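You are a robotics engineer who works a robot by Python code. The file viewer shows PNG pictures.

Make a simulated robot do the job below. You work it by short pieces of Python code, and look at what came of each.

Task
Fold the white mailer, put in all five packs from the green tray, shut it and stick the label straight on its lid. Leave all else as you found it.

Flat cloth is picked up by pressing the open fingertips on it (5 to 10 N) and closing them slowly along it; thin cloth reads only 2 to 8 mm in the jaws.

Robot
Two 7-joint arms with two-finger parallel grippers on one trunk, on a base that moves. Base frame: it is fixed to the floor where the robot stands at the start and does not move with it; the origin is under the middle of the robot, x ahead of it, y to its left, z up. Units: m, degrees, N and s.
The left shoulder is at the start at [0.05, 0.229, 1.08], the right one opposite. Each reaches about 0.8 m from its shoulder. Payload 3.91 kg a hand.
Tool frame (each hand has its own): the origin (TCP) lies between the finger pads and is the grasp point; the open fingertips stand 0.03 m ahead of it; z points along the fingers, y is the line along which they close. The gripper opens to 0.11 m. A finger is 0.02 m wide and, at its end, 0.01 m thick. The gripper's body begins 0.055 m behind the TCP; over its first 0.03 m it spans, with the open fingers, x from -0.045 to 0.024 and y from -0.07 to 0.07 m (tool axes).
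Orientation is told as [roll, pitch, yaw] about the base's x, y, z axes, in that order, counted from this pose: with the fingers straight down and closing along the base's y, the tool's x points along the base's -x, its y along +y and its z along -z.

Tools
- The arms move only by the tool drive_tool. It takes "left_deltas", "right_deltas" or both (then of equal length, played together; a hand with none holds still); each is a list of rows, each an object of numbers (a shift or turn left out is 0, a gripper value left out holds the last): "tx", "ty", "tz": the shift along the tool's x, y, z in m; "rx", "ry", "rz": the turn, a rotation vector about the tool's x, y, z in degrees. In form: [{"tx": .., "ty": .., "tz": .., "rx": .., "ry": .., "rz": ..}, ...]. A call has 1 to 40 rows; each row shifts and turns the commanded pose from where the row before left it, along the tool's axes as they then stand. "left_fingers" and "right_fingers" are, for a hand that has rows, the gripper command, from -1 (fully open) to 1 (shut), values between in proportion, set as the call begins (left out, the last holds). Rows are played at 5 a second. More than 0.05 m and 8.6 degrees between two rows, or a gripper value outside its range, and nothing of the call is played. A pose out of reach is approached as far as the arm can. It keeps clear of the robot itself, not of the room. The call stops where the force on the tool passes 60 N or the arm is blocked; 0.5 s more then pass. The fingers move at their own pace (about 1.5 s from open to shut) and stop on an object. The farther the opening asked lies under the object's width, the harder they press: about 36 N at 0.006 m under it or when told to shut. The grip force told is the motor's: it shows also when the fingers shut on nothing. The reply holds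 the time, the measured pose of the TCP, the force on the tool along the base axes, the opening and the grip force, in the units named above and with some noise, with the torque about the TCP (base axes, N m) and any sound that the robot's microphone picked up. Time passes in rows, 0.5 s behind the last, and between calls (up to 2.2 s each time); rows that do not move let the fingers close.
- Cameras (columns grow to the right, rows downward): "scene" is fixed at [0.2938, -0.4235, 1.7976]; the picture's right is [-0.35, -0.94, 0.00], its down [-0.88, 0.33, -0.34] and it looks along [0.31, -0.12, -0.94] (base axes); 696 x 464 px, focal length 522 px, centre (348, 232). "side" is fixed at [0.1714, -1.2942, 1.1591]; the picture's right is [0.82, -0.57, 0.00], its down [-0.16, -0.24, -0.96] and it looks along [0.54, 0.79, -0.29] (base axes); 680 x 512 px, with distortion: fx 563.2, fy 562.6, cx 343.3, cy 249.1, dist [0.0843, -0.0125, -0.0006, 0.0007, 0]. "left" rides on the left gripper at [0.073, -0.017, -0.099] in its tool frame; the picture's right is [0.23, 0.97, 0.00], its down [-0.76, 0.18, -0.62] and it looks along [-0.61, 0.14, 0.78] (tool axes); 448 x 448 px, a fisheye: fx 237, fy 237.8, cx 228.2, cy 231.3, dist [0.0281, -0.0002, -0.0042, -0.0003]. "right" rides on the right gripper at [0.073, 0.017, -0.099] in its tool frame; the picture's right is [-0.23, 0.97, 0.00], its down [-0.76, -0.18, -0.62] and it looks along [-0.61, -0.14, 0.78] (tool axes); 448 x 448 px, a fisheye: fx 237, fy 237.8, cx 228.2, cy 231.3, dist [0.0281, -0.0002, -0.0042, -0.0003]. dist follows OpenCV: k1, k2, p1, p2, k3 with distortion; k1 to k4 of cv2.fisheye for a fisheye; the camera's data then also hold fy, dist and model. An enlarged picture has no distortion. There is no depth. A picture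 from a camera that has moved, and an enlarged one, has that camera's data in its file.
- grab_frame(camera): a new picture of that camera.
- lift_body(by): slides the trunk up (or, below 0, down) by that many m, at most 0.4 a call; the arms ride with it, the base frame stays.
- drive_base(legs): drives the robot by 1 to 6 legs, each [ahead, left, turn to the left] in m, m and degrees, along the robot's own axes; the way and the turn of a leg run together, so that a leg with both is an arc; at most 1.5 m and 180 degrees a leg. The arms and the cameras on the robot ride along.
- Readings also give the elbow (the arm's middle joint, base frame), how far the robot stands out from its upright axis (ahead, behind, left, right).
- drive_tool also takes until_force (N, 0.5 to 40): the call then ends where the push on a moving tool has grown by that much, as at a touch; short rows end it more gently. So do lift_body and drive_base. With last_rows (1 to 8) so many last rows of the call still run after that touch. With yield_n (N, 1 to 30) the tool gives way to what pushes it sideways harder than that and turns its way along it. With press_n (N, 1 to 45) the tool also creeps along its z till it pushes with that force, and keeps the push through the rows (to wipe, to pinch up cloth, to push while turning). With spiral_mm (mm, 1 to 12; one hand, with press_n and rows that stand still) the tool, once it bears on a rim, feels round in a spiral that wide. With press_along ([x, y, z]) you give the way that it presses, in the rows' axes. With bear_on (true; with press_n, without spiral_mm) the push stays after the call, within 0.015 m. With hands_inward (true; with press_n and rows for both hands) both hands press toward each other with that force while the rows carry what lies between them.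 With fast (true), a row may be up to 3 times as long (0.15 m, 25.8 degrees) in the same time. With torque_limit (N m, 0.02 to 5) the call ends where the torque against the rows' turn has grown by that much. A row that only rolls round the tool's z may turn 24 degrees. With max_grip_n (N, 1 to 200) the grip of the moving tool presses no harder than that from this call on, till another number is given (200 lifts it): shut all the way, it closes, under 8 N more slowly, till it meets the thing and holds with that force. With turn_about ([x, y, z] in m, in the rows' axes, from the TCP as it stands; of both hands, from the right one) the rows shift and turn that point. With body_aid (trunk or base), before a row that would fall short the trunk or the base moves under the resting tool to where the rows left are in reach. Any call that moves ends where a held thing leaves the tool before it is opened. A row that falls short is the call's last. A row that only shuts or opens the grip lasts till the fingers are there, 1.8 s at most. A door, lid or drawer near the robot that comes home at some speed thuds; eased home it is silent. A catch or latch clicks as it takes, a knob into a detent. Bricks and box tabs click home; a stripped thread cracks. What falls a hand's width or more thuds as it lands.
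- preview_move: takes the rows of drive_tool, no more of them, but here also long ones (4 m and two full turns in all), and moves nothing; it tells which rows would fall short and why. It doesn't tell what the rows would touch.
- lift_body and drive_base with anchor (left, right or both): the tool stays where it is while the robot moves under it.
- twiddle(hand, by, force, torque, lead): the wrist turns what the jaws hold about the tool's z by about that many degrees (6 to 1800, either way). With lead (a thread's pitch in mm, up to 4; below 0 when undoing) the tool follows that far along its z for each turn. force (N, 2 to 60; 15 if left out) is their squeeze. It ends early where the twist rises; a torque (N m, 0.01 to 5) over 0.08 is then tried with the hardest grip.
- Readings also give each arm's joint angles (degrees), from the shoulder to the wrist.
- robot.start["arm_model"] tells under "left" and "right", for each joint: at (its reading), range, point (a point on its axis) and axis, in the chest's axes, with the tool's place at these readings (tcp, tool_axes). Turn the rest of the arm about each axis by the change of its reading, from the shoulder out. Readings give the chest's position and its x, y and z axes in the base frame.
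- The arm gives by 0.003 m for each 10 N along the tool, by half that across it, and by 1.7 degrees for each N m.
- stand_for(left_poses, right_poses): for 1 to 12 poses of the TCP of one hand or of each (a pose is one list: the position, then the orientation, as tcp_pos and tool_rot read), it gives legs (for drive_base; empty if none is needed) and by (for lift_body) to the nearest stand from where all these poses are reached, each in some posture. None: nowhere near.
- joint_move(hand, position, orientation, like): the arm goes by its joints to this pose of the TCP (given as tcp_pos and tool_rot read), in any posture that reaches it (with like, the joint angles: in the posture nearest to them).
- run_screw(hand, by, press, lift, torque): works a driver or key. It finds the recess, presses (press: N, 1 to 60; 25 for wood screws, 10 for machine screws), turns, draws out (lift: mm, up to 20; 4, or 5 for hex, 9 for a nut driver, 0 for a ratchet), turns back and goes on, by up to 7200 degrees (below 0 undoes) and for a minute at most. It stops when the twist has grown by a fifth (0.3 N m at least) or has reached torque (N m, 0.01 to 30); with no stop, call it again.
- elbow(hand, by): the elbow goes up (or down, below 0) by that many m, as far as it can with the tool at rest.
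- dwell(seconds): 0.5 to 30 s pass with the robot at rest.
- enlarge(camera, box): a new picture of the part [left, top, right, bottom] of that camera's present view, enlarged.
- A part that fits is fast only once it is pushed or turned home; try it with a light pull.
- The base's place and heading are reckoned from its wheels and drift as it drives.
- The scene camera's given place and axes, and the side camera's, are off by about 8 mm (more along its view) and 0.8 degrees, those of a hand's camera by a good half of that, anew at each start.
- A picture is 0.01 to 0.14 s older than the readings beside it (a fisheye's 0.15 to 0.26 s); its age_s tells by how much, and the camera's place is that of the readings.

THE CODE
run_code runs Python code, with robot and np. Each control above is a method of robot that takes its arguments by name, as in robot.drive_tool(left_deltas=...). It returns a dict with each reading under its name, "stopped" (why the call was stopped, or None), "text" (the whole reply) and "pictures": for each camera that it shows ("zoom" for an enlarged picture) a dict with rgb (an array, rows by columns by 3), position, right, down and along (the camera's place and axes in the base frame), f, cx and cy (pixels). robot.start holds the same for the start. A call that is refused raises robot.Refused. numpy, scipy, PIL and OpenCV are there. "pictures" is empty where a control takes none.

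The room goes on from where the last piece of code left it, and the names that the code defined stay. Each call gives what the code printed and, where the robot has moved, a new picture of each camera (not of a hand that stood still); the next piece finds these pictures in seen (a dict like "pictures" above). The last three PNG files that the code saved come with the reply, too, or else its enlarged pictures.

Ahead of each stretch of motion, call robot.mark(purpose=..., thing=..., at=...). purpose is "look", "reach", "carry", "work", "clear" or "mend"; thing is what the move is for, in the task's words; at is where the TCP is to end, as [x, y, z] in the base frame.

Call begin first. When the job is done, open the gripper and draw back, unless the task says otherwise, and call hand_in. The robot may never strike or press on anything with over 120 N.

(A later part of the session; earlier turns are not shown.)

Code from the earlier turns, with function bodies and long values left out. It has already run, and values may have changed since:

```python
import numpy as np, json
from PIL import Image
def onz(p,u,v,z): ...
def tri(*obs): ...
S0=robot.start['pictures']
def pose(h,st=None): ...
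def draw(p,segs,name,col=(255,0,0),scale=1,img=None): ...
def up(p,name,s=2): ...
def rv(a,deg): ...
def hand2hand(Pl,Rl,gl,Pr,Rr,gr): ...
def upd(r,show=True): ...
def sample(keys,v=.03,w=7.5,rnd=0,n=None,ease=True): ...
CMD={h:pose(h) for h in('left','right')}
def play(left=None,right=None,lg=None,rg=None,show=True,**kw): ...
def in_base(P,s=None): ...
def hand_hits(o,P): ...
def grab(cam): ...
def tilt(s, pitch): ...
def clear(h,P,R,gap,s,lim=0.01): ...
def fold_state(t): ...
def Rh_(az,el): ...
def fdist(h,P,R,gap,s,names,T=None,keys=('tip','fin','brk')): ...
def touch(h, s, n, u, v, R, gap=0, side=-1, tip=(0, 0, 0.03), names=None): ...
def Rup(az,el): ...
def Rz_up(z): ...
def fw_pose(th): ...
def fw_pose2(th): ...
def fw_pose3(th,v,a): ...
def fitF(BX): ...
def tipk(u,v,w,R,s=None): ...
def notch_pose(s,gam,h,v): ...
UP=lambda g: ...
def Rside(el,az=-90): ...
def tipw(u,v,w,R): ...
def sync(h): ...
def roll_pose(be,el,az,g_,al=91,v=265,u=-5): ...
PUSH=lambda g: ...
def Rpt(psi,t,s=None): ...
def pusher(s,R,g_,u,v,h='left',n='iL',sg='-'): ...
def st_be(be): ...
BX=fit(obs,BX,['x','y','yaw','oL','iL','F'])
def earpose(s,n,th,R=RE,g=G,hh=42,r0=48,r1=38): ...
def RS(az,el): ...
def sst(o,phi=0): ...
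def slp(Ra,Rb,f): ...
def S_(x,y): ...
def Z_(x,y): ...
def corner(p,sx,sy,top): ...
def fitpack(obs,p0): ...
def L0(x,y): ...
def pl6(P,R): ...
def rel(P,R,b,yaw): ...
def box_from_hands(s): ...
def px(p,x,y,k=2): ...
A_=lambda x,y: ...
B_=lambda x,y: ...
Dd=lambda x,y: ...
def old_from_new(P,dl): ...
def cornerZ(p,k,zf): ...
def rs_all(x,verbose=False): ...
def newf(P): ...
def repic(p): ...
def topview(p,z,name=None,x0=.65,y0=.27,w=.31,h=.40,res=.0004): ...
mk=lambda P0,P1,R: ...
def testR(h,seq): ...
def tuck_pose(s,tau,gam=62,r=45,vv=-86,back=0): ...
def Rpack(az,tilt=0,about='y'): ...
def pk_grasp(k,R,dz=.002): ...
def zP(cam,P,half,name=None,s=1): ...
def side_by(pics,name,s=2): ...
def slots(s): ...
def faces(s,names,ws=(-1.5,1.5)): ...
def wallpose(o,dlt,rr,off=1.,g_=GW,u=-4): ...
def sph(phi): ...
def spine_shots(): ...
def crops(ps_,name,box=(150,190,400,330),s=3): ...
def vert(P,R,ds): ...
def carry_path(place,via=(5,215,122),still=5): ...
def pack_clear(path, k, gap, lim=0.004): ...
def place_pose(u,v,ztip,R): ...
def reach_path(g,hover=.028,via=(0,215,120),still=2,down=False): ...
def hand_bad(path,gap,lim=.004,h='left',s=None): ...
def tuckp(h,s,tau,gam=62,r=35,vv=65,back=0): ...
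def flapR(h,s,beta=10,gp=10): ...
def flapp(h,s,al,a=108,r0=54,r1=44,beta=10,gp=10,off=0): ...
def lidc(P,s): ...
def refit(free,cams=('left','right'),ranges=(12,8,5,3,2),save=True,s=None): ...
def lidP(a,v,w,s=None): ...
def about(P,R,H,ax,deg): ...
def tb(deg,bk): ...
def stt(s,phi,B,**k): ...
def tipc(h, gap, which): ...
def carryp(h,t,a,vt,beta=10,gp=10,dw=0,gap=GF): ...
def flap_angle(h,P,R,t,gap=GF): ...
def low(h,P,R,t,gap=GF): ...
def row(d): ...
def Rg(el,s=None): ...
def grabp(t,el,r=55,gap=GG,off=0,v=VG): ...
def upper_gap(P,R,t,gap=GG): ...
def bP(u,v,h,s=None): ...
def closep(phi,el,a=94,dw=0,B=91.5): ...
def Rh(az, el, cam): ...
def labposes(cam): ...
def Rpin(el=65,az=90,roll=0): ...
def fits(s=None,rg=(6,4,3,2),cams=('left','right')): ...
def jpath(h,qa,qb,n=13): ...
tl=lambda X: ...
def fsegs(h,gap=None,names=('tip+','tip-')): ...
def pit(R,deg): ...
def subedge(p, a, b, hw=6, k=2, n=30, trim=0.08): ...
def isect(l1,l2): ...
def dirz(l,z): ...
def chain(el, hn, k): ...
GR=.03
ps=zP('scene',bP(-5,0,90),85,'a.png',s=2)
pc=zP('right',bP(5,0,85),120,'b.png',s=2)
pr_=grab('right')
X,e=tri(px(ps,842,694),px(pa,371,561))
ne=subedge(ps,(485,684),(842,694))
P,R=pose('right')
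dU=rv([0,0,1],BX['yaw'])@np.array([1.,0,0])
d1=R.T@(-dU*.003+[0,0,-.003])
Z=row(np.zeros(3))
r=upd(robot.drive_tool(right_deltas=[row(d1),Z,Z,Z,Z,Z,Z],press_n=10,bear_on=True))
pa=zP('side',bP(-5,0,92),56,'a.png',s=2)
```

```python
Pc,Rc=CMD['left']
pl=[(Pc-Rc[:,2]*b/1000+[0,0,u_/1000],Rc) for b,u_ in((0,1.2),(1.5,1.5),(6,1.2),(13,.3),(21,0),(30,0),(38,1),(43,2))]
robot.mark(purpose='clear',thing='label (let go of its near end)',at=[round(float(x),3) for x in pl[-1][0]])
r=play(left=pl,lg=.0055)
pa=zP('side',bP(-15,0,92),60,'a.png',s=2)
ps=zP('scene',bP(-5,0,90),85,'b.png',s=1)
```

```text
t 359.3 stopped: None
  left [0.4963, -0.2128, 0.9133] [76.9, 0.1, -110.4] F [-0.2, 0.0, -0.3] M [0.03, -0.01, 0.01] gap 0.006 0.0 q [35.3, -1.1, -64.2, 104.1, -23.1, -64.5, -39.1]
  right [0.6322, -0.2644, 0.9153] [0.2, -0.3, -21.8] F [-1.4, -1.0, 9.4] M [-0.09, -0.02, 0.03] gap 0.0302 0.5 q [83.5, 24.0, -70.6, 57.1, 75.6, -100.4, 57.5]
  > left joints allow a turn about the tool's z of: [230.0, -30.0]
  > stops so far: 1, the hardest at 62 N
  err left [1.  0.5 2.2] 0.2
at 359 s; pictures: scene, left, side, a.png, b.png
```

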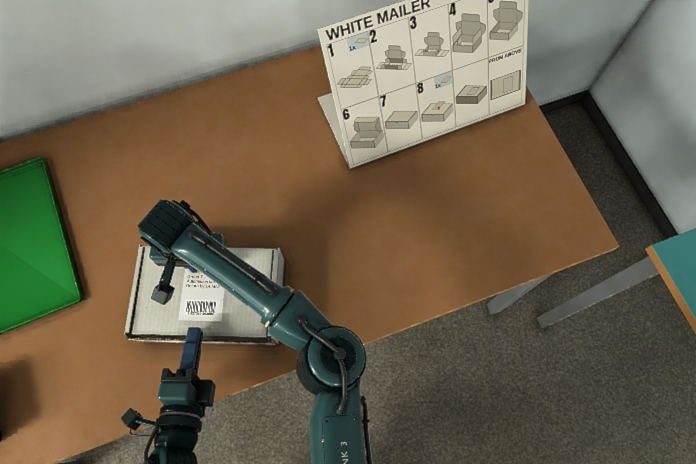

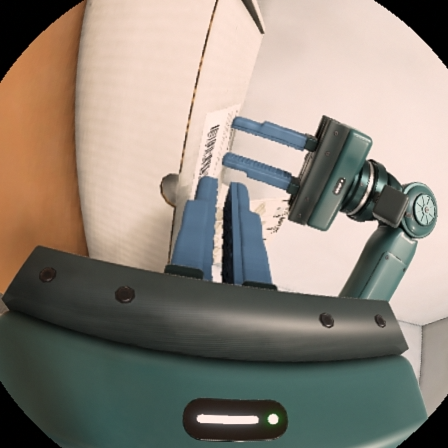

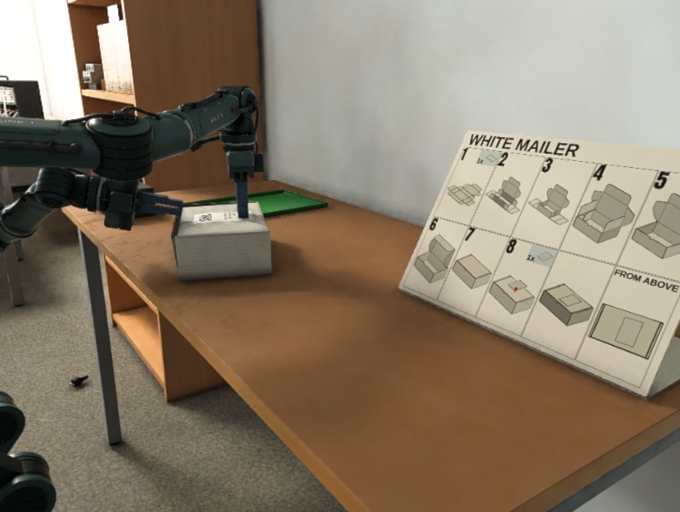

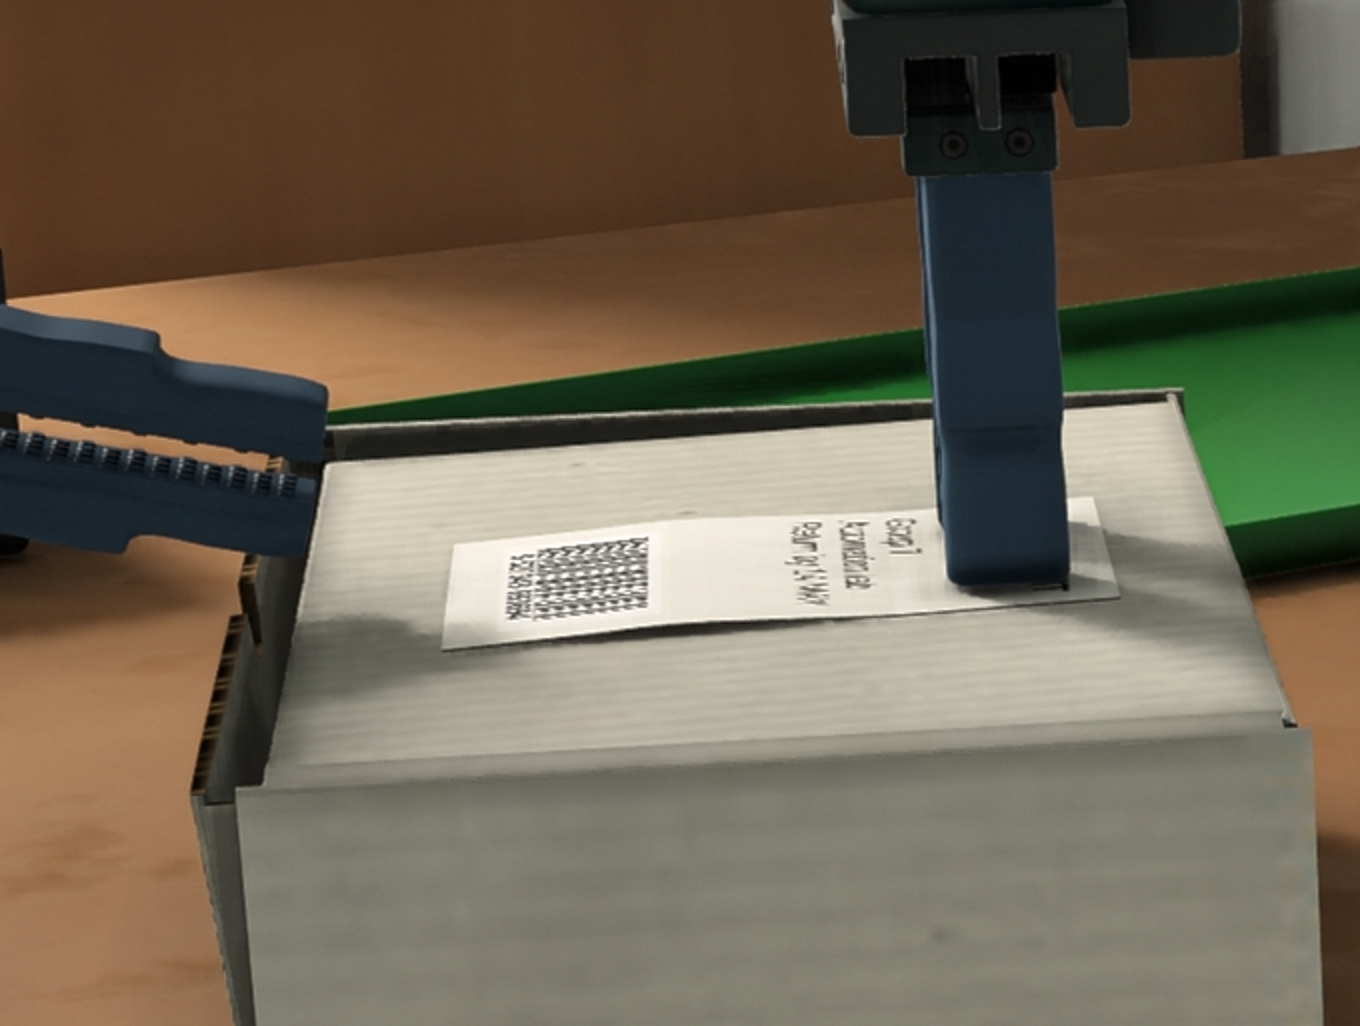

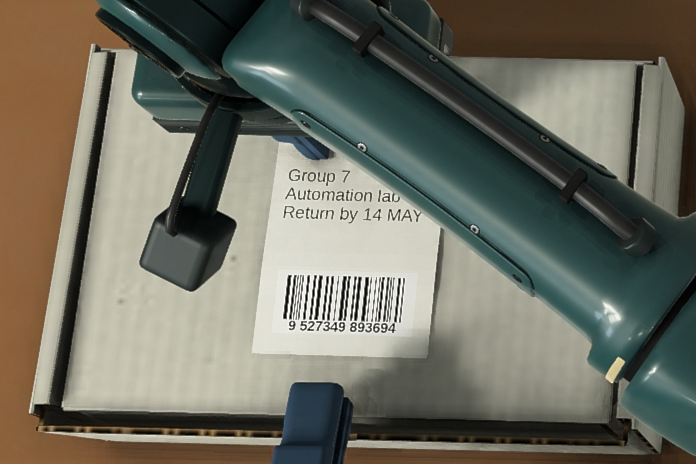

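```python
Pc,Rc=CMD['left'];b0=in_base(Pc)
pl=sample([(Pc,Rc),(bP(b0[0]-28,b0[1]+8,b0[2]+30),Rc),(bP(-160,105,178),Rc)],v=.034,rnd=.5)
Pr,Rr=pose('right');b1=in_base(Pr);print(b1,len(pl))
# let the bearing end from where the tool is commanded: about 3 mm under the reading
sync('right');Pq,Rq=CMD['right']
def hop(Pq,Rq,du,hs=((0,6),(-.25,11),(-.65,12),(-.95,9.5),(-1,6.5))):
    return [(Pq+dU*f*du+[0,0,h/1000],Rq) for f,h in hs]
pr=hop(Pq,Rq,.038)
print([hand2hand(*pl[min(i,len(pl)-1)],.11,*pr[min(i,len(pr)-1)],GR) for i in range(max(len(pl),len(pr)))], hand2hand(*pl[-1],.11,pr[-1][0]-dU*.038,Rq,GR))
robot.mark(purpose='work',thing='label (press its middle on the lid)',at=[round(float(x),3) for x in bP(2,-1,112)])
r=play(left=pl,right=pr,lg=.11)
print(in_base(pose('right')[0]))
r=upd(robot.drive_tool(right_deltas=[Z]*6,press_n=11))
print([l for l in r['text'].split('\n') if 'mean' in l or 'press' in l or 'heard' in l],in_base(pose('right')[0]))
pa=zP('side',bP(-15,0,92),60,'a.png',s=2)
```

```text
[ 38.5  -1.8 113.4] 6
[(34, ('tip+', 'cam')), (27, ('tip+', 'cam')), (15, ('tip+', 'cam')), (23, ('tip+', 'cam')), (51, ('tip+', 'cam')), (66, ('tip+', 'cam'))] (62, ('fin+', 'cam'))
t 361.5 stopped: None
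  left [0.4859, -0.092, 0.9829] [77.0, -0.1, -110.7] F [0.7, 0.2, 1.1] M [0.0, 0.0, 0.03] gap 0.11 0.0 q [38.2, 15.6, -51.9, 126.2, -3.8, -71.7, -48.3]
  right [0.5967, -0.2518, 0.9173] [0.1, 0.0, -21.6] F [-1.6, 0.0, 0.2] M [-0.01, 0.0, -0.03] gap 0.0301 0.0 q [81.2, 28.0, -69.1, 70.1, 76.9, -102.9, 65.9]
  > left joints allow a turn about the tool's z of: [240.0, -70.0]
  > right joints allow a turn about the tool's z of: [110.0, -230.0]
  > stops so far: 1, the hardest at 62 N
  err left [-0.9  0.2  3. ] 0.4
  err right [-0.4 -1.5 -1.7] 0.4
[  0.9  -3.1 115.4]
t 362.9 stopped: None
  left [0.4866, -0.0915, 0.9832] [77.0, -0.1, -110.7] F [1.0, 0.3, 0.5] M [0.01, -0.01, -0.02] gap 0.11 0.1 q [38.1, 15.6, -51.9, 126.2, -3.9, -71.8, -48.3]
  right [0.5961, -0.2516, 0.9132] [0.0, -0.2, -21.7] F [-1.6, -1.3, 9.9] M [-0.14, -0.05, 0.01] gap 0.0302 0.0 q [80.9, 28.0, -69.1, 70.3, 76.4, -102.4, 66.0]
  > right joints allow a turn about the tool's z of: [110.0, -230.0]
  > stops so far: 1, the hardest at 62 N
['left_mean force: [0.14, 0.04, 0.14]', 'right_mean force: [-0.52, -0.85, 9.0]'] [  0.3  -3.1 111.3]
at 363 s; pictures: scene, right, left, side, a.png
```

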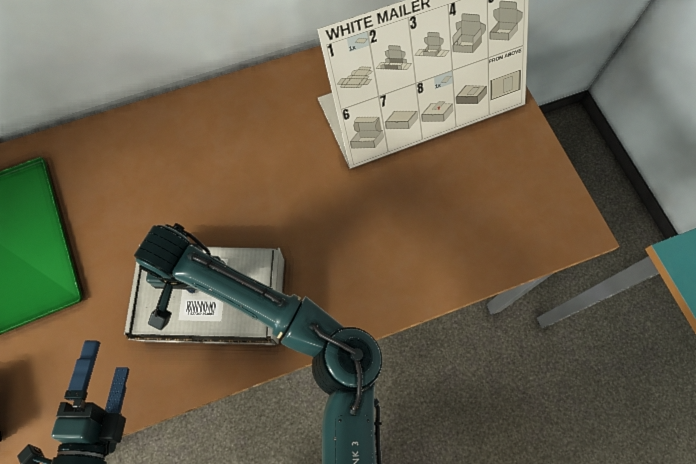

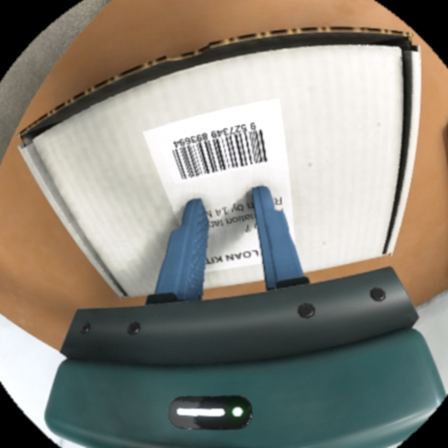

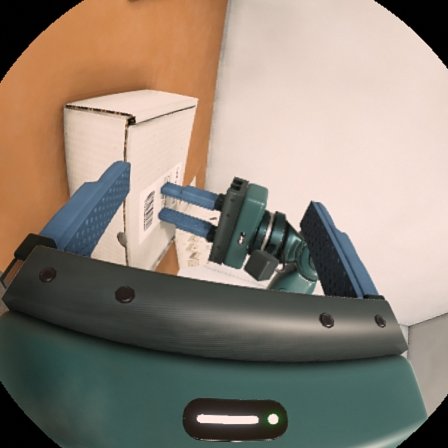

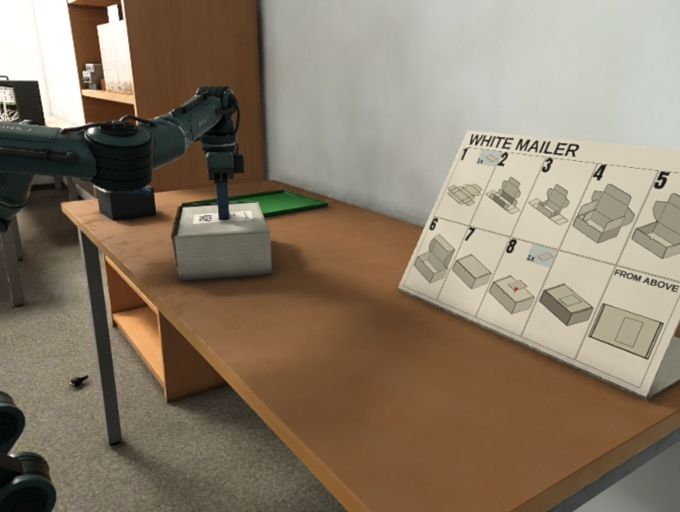

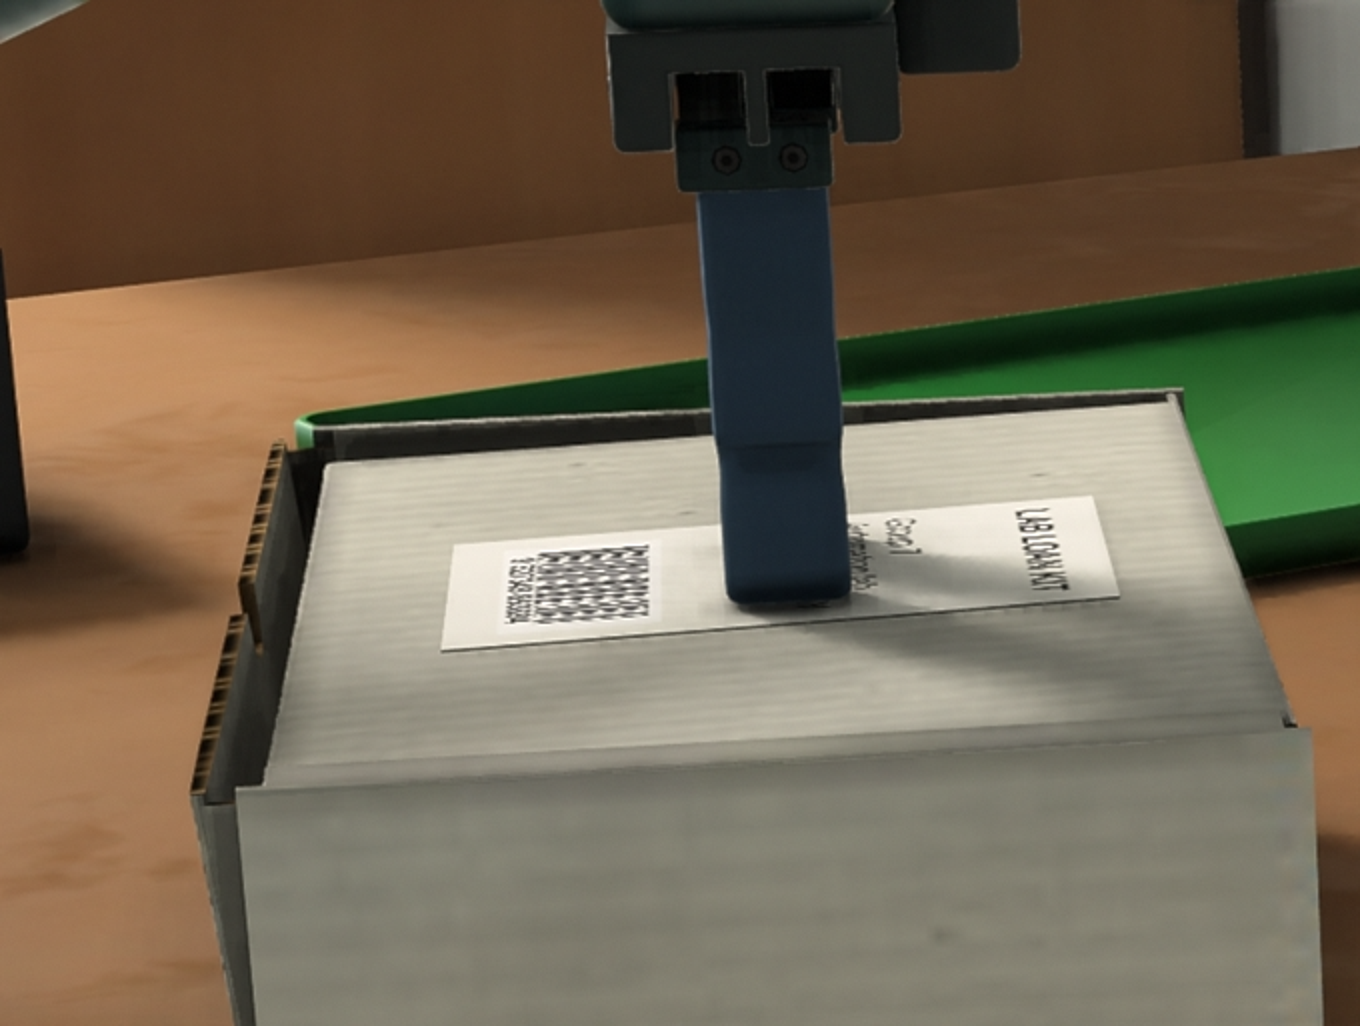

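```python
Pq,Rq=sync('right')
pr=hop(Pq,Rq,.038,((0,6),(-.25,10.5),(-.65,11),(-.95,8.5),(-1,5.5)))
robot.mark(purpose='work',thing='label (press its near end on the lid)',at=[round(float(x),3) for x in bP(-37,-2,111)])
r=play(right=pr)
r=upd(robot.drive_tool(right_deltas=[Z]*7,press_n=11))
print([l for l in r['text'].split('\n') if 'mean' in l or 'press' in l or 'heard' in l],in_base(pose('right')[0]))
pa=zP('side',bP(-15,0,92),60,'a.png',s=2)
```

```text
t 364.2 stopped: None
  left [0.4859, -0.0923, 0.9845] [77.0, -0.1, -110.8] F [-0.4, -0.2, -0.9] M [0.0, -0.01, 0.05] gap 0.11 0.0 q [38.2, 15.6, -51.9, 126.2, -3.8, -71.8, -48.4]
  right [0.5599, -0.2377, 0.9134] [0.1, 0.2, -21.8] F [-0.6, -0.9, 0.8] M [-0.01, 0.02, 0.01] gap 0.0301 0.1 q [78.6, 30.7, -67.9, 81.3, 77.6, -104.3, 73.9]
  > right joints allow a turn about the tool's z of: [100.0, -240.0]
  > stops so far: 1, the hardest at 62 N
  err right [-1.1 -0.3 -2.3] 0.4
t 365.9 stopped: None
  left [0.4852, -0.0921, 0.9847] [77.1, -0.1, -110.7] F [-0.6, -0.3, 0.7] M [0.0, 0.01, 0.03] gap 0.11 0.0 q [38.1, 15.6, -51.9, 126.2, -3.9, -71.8, -48.3]
  right [0.5597, -0.2376, 0.9133] [0.1, -0.3, -21.8] F [-1.2, -1.2, 11.7] M [-0.16, -0.04, 0.04] gap 0.0301 0.1 q [78.5, 30.8, -67.9, 81.5, 77.3, -104.1, 73.9]
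  > right joints allow a turn about the tool's z of: [100.0, -240.0]
  > stops so far: 1, the hardest at 62 N
['left_mean force: [0.18, -0.01, 0.14]', 'right_mean force: [-0.86, -0.97, 9.37]'] [-38.7  -3.5 111.4]
at 366 s; pictures: scene, right, side, a.png
```

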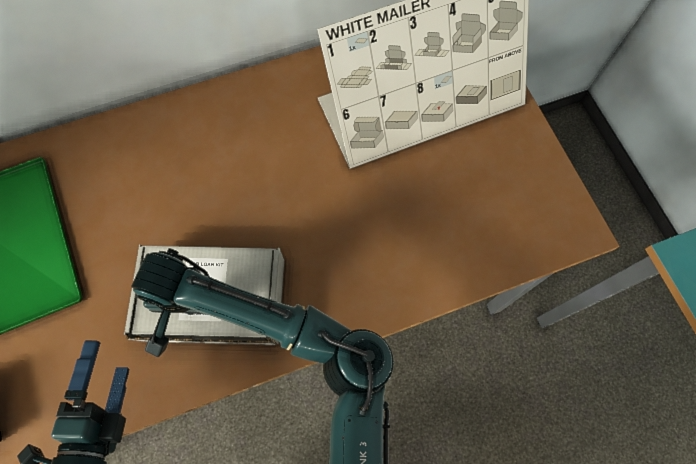

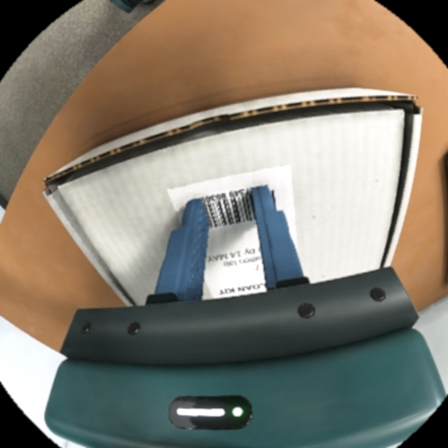

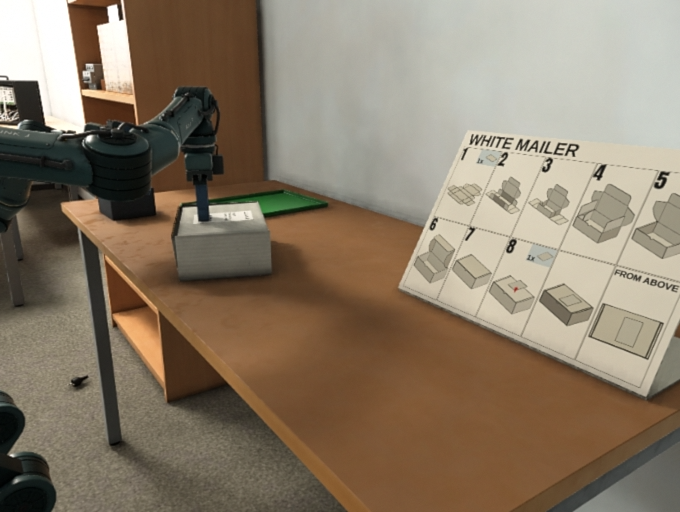

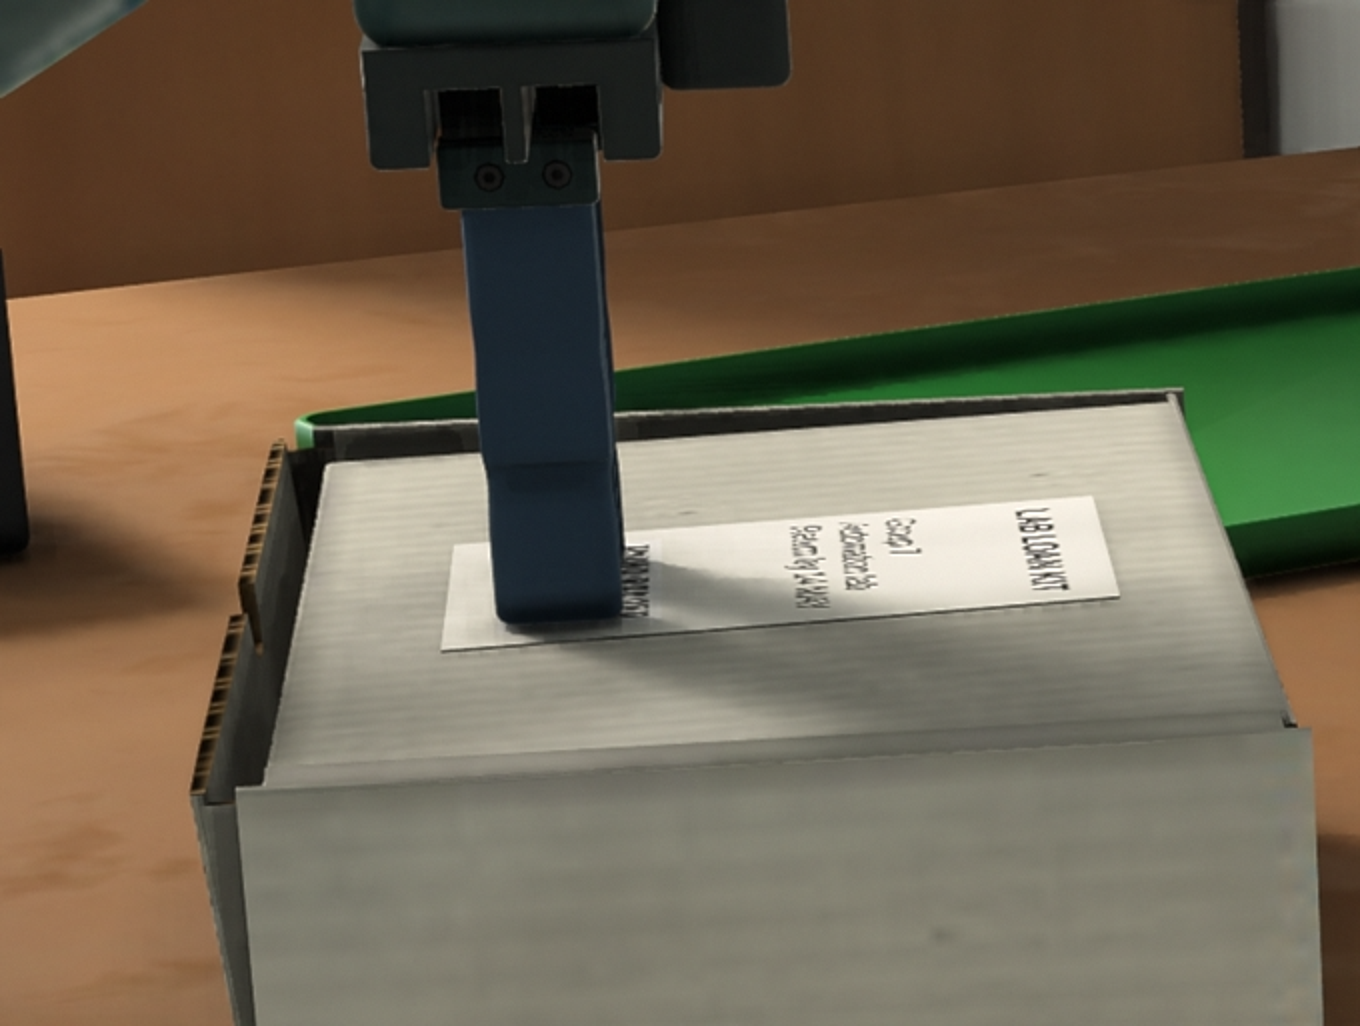

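```python
Pq,Rq=sync('right')
pr=[(Pq+[0,0,h],Rq) for h in(.007,.02,.036,.046)]
robot.mark(purpose='clear',thing='label on the lid',at=[round(float(x),3) for x in pr[-1][0]])
r=play(right=pr)
pa=zP('side',bP(0,0,85),56,'a.png',s=2)
pl_=zP('left',bP(0,0,83),55,'b.png',s=2)
```

```text
t 367.2 stopped: None
  left [0.4857, -0.0924, 0.9851] [77.0, -0.1, -110.8] F [-0.2, -0.4, -0.1] M [0.03, 0.0, 0.03] gap 0.11 0.0 q [38.1, 15.4, -51.8, 126.3, -3.8, -71.9, -48.5]
  right [0.5606, -0.2362, 0.952] [0.2, 0.1, -21.7] F [0.2, 0.8, 0.7] M [-0.01, -0.01, 0.02] gap 0.0301 0.0 q [87.5, 31.2, -74.6, 79.9, 85.5, -103.5, 74.6]
  > right joints allow a turn about the tool's z of: [100.0, -240.0]
  > stops so far: 1, the hardest at 62 N
  err right [ 0.7  1.2 -3.8] 0.4
at 367 s; pictures: scene, right, side, a.png, b.png
```

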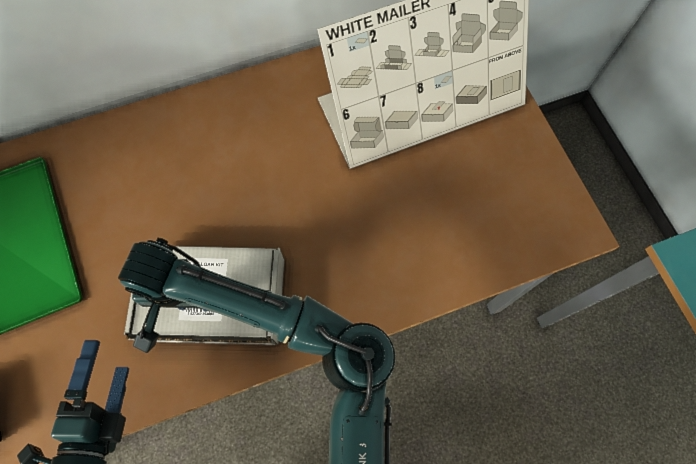

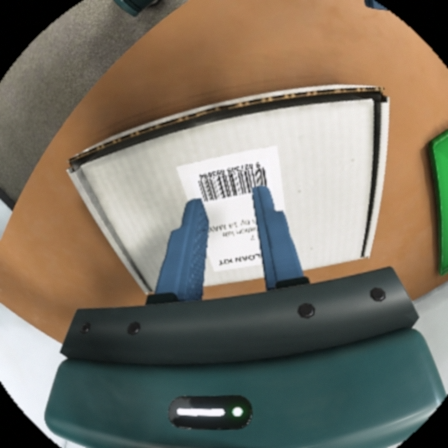

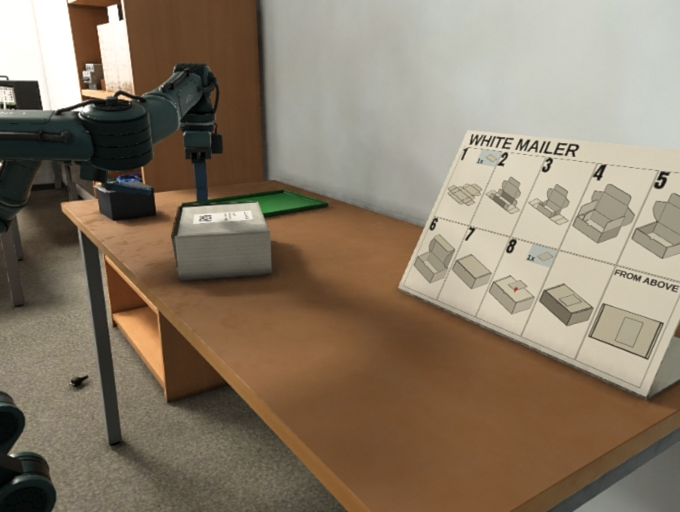

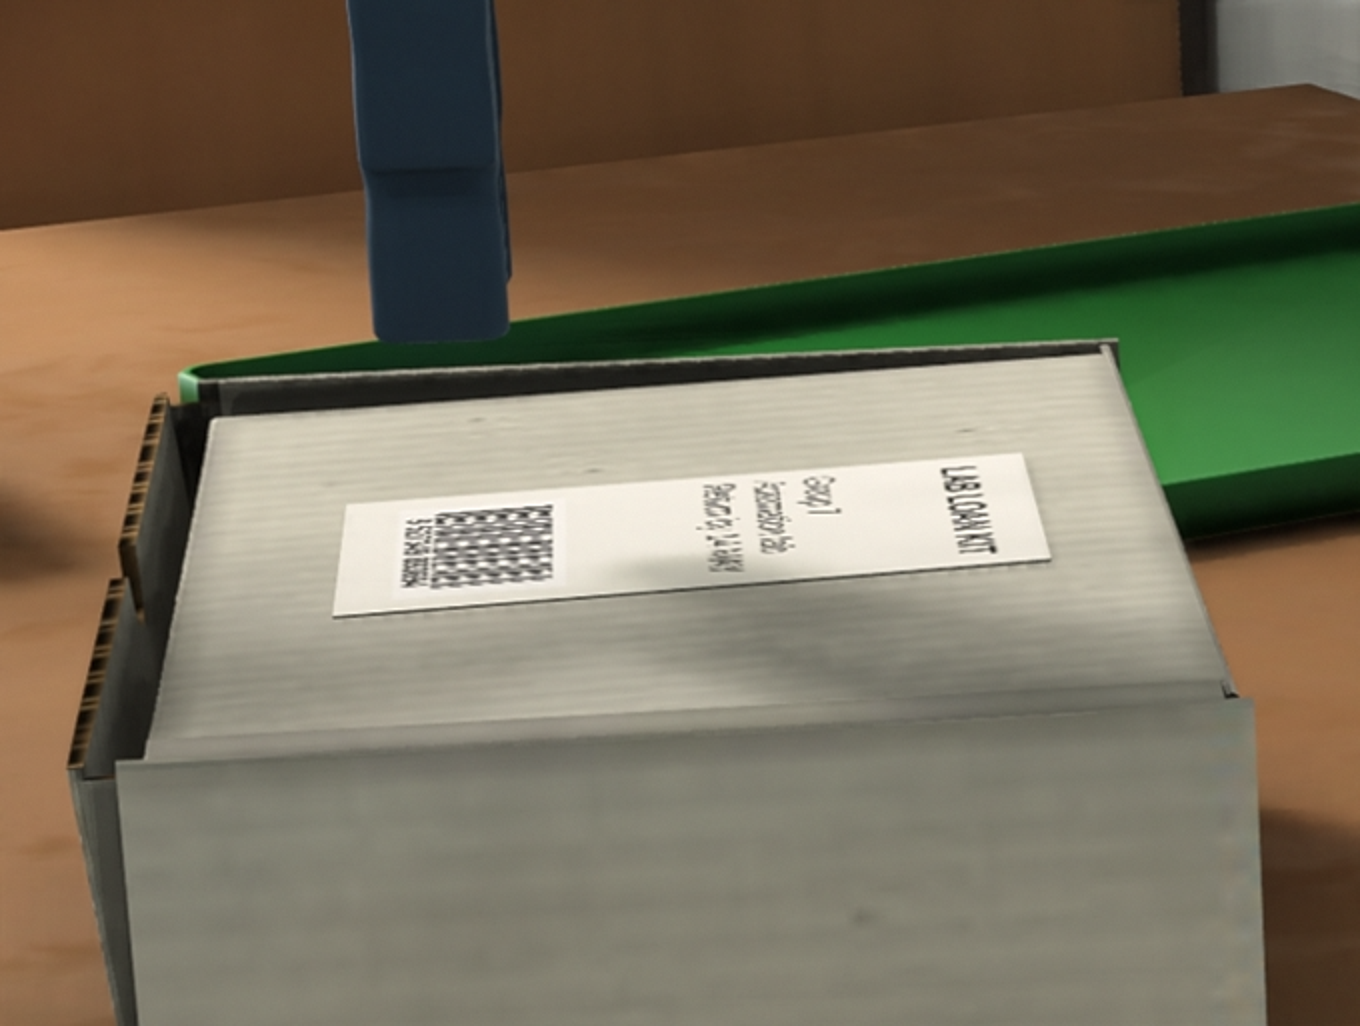

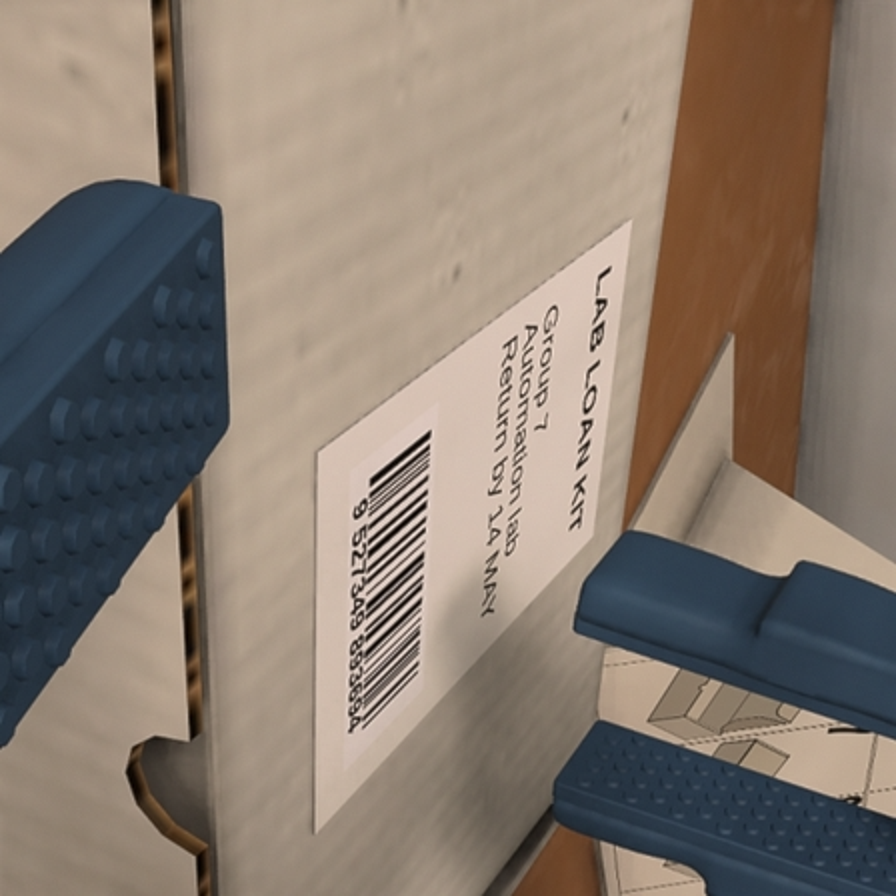

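```python
Pq,Rq=CMD['right'];Pe=np.array([.46,-.44,1.03])
pr=sample([(Pq,Rq),(Pq+[-.015,-.035,.04],Rq),(Pe,Rq)],v=.04,rnd=.6)
robot.mark(purpose='clear',thing='finished mailer',at=[float(x) for x in Pe])
r=play(right=pr,rg=.11)
ps=zP('scene',bP(-5,0,80),88,'a.png',s=2)
pa=zP('side',bP(0,0,45),75,'b.png',s=1)
up(grab('left'),'c.png',2)
```

```text
t 369.3 stopped: None
  left [0.4864, -0.0923, 0.9843] [77.0, -0.1, -110.7] F [-0.5, 0.0, 0.3] M [0.02, -0.01, -0.03] gap 0.11 0.0 q [37.7, 15.7, -52.0, 126.1, -4.2, -71.3, -48.3]
  right [0.4615, -0.4426, 1.026] [0.2, -0.1, -21.7] F [-1.1, -0.5, 0.2] M [0.0, -0.01, -0.01] gap 0.1097 0.0 q [95.2, 68.5, -71.7, 101.9, 97.0, -111.9, 61.8]
  > right joints allow a turn about the tool's z of: [110.0, -230.0]
  > stops so far: 1, the hardest at 62 N
  err right [ 1.5 -2.6 -4. ] 0.2
at 369 s; pictures: scene, right, side, a.png, b.png, c.png
```

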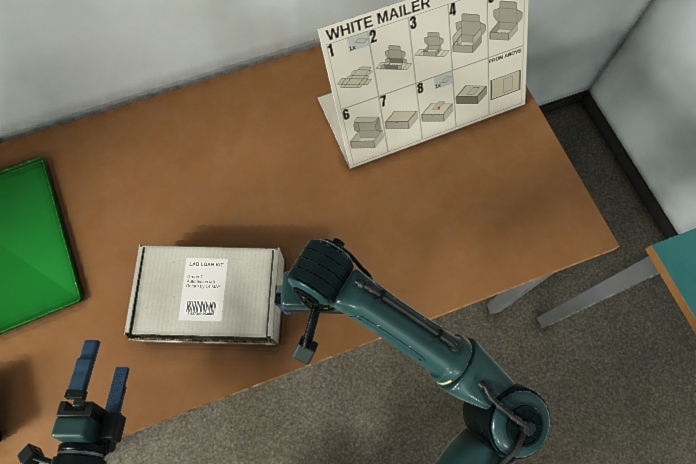

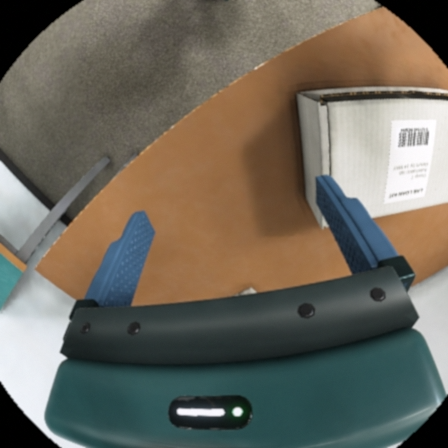

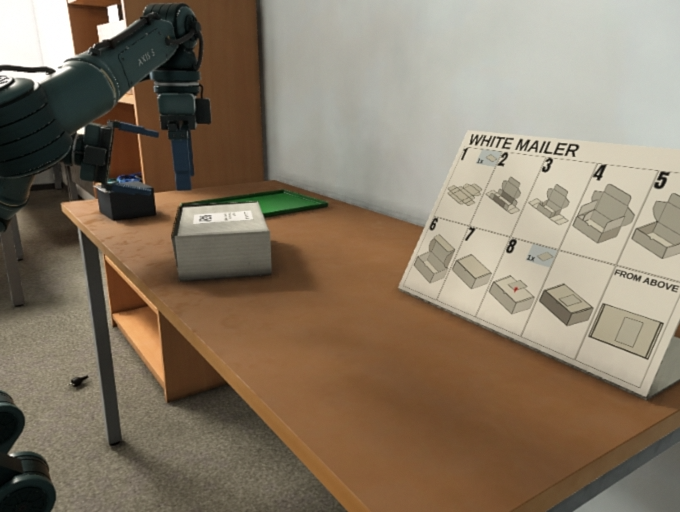

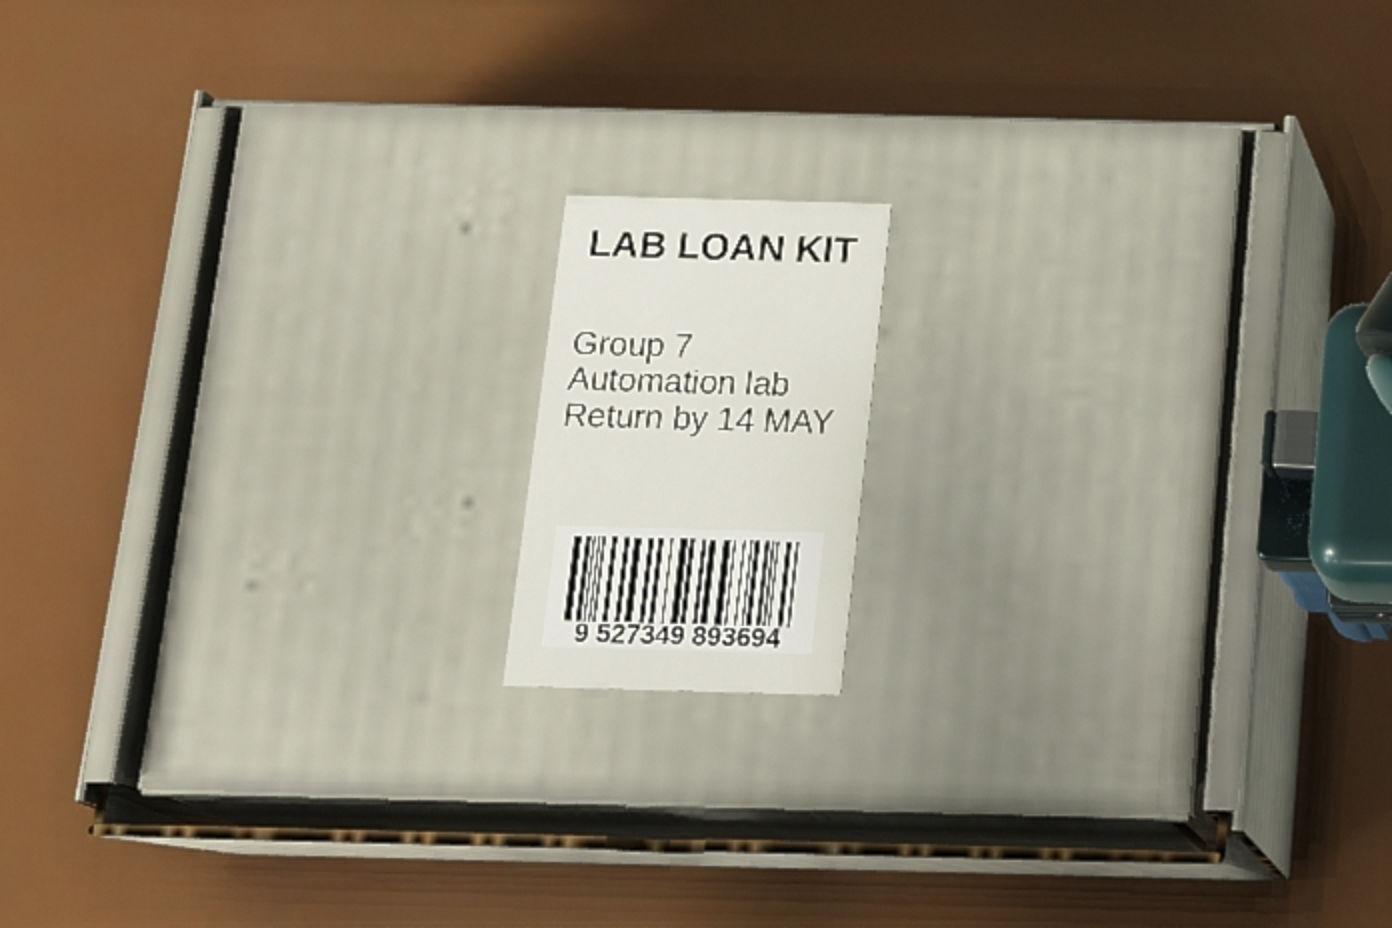

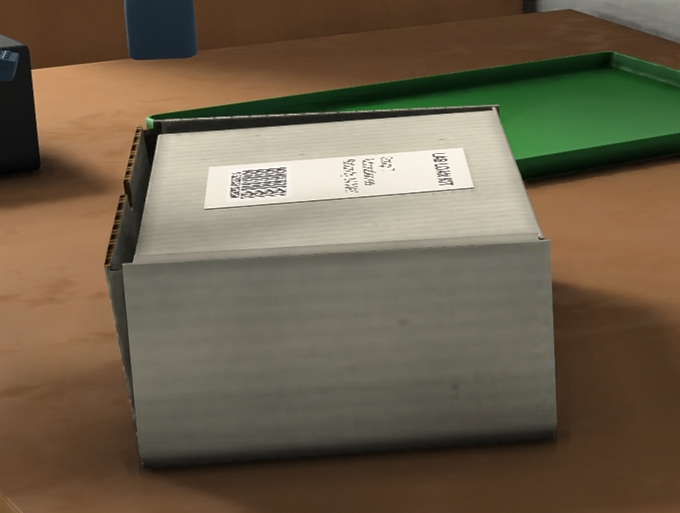

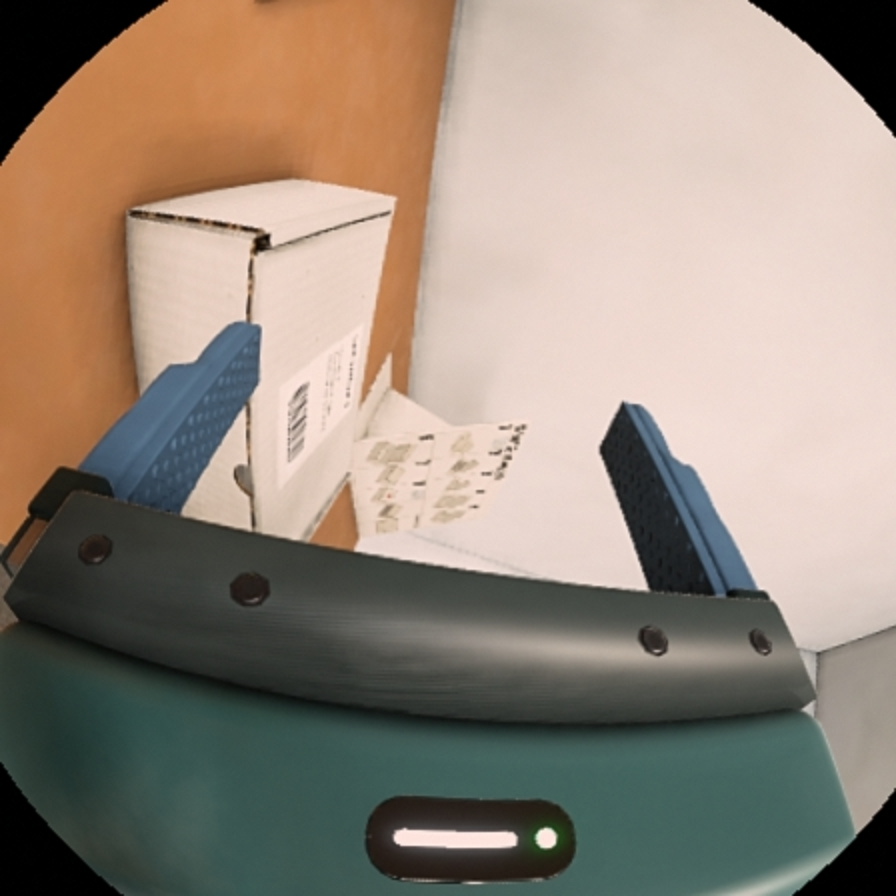

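```python
ZL=BX['z']+.082
E={n:subedge(ps,a,b) for n,(a,b) in dict(lf=((139,793),(1188,822)),ll=((139,790),(242,110)),lr=((1190,815),(1241,135)),lb=((242,101),(1241,124)),
   n=((503,686),(841,695)),l=((503,686),(567,196)),r=((841,695),(891,204)),f=((567,196),(891,204))).items()}
Lq=[in_base(onz(ps,*isect(E[a],E[b]),ZL))[:2] for a,b in(('lf','ll'),('lf','lr'),('lb','lr'),('lb','ll'))]
Bq=[in_base(onz(ps,*isect(E[a],E[b]),ZL+.0008))[:2] for a,b in(('n','l'),('n','r'),('f','r'),('f','l'))]
def yawq(q): d=(q[2]+q[3]-q[0]-q[1]);e=(q[1]+q[2]-q[0]-q[3]);return round(np.degrees(np.arctan2(d[1],d[0])),2),round(np.degrees(np.arctan2(e[0],-e[1])),2)
print('lid',Lq,np.mean(Lq,0),yawq(Lq));print('label',Bq,np.mean(Bq,0),yawq(Bq))
im=Image.new('RGB',(1392,976))
for i,c_1 in enumerate(('scene','side')):
    im.paste(Image.fromarray(S0[c_1]['rgb']),(0,464*i));im.paste(Image.fromarray(robot.grab_frame(camera=c_1)['pictures'][c_1]['rgb']),(696,464*i))
im.save('a.png')
```

```text
lid [array([-81.3, 115.7]), array([ -81.4, -118.2]), array([  80.1, -117.5]), array([ 80.3, 117.6])] [-0.575 -0.6  ] (np.float64(0.46), np.float64(-0.04))
label [array([-55.7,  37.8]), array([-56.1, -37.7]), array([ 58.2, -37.4]), array([58.6, 38.5])] [1.25 0.3 ] (np.float64(0.25), np.float64(-0.3))
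at 369 s; pictures: a.png
```

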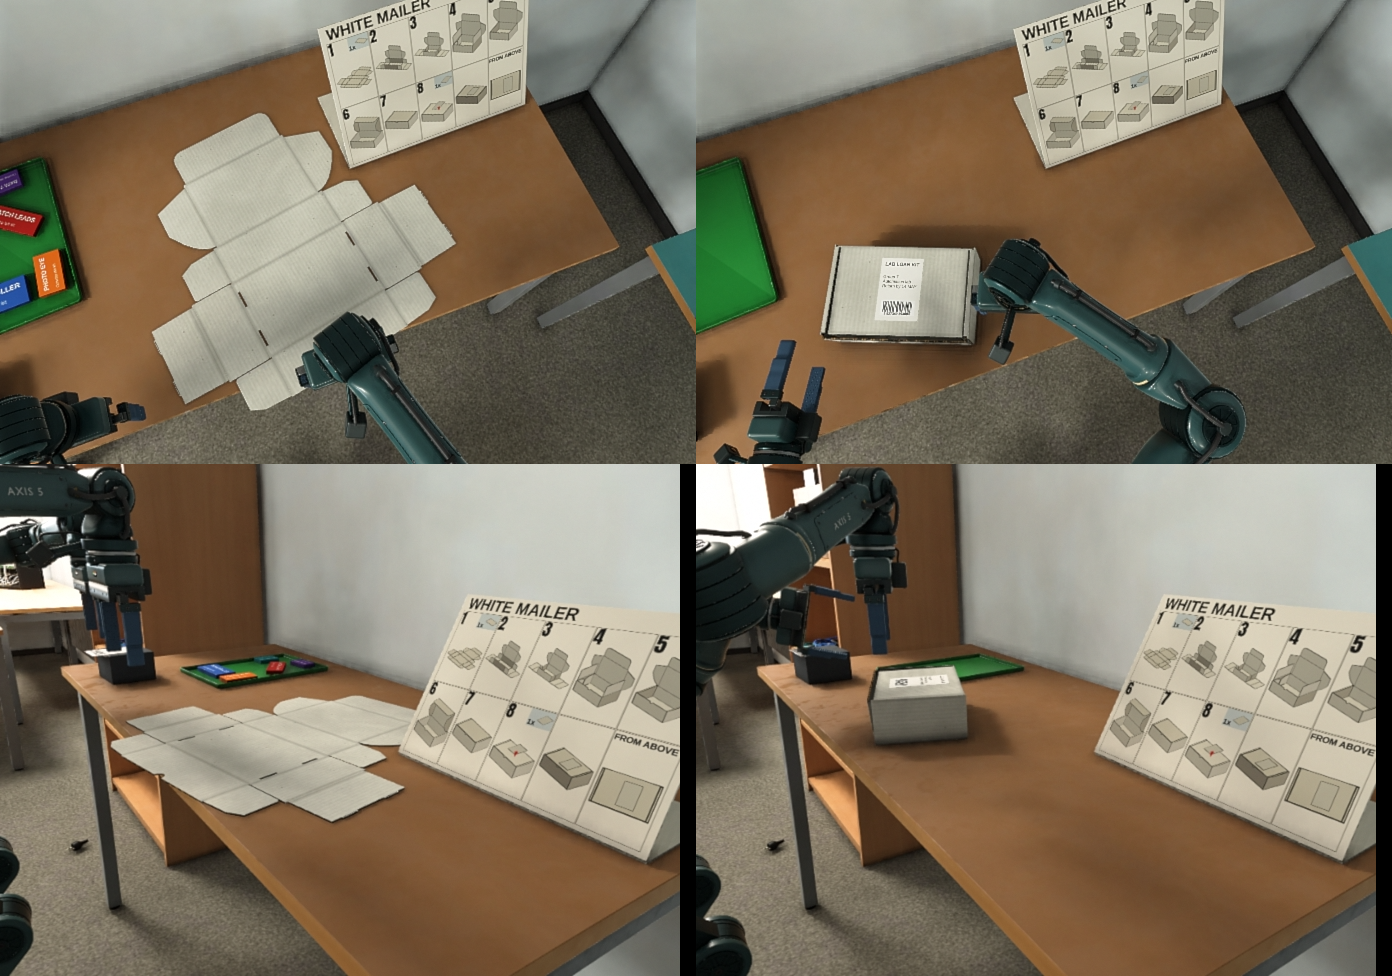

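Request:
hand_in()

```text
Handed in.
```

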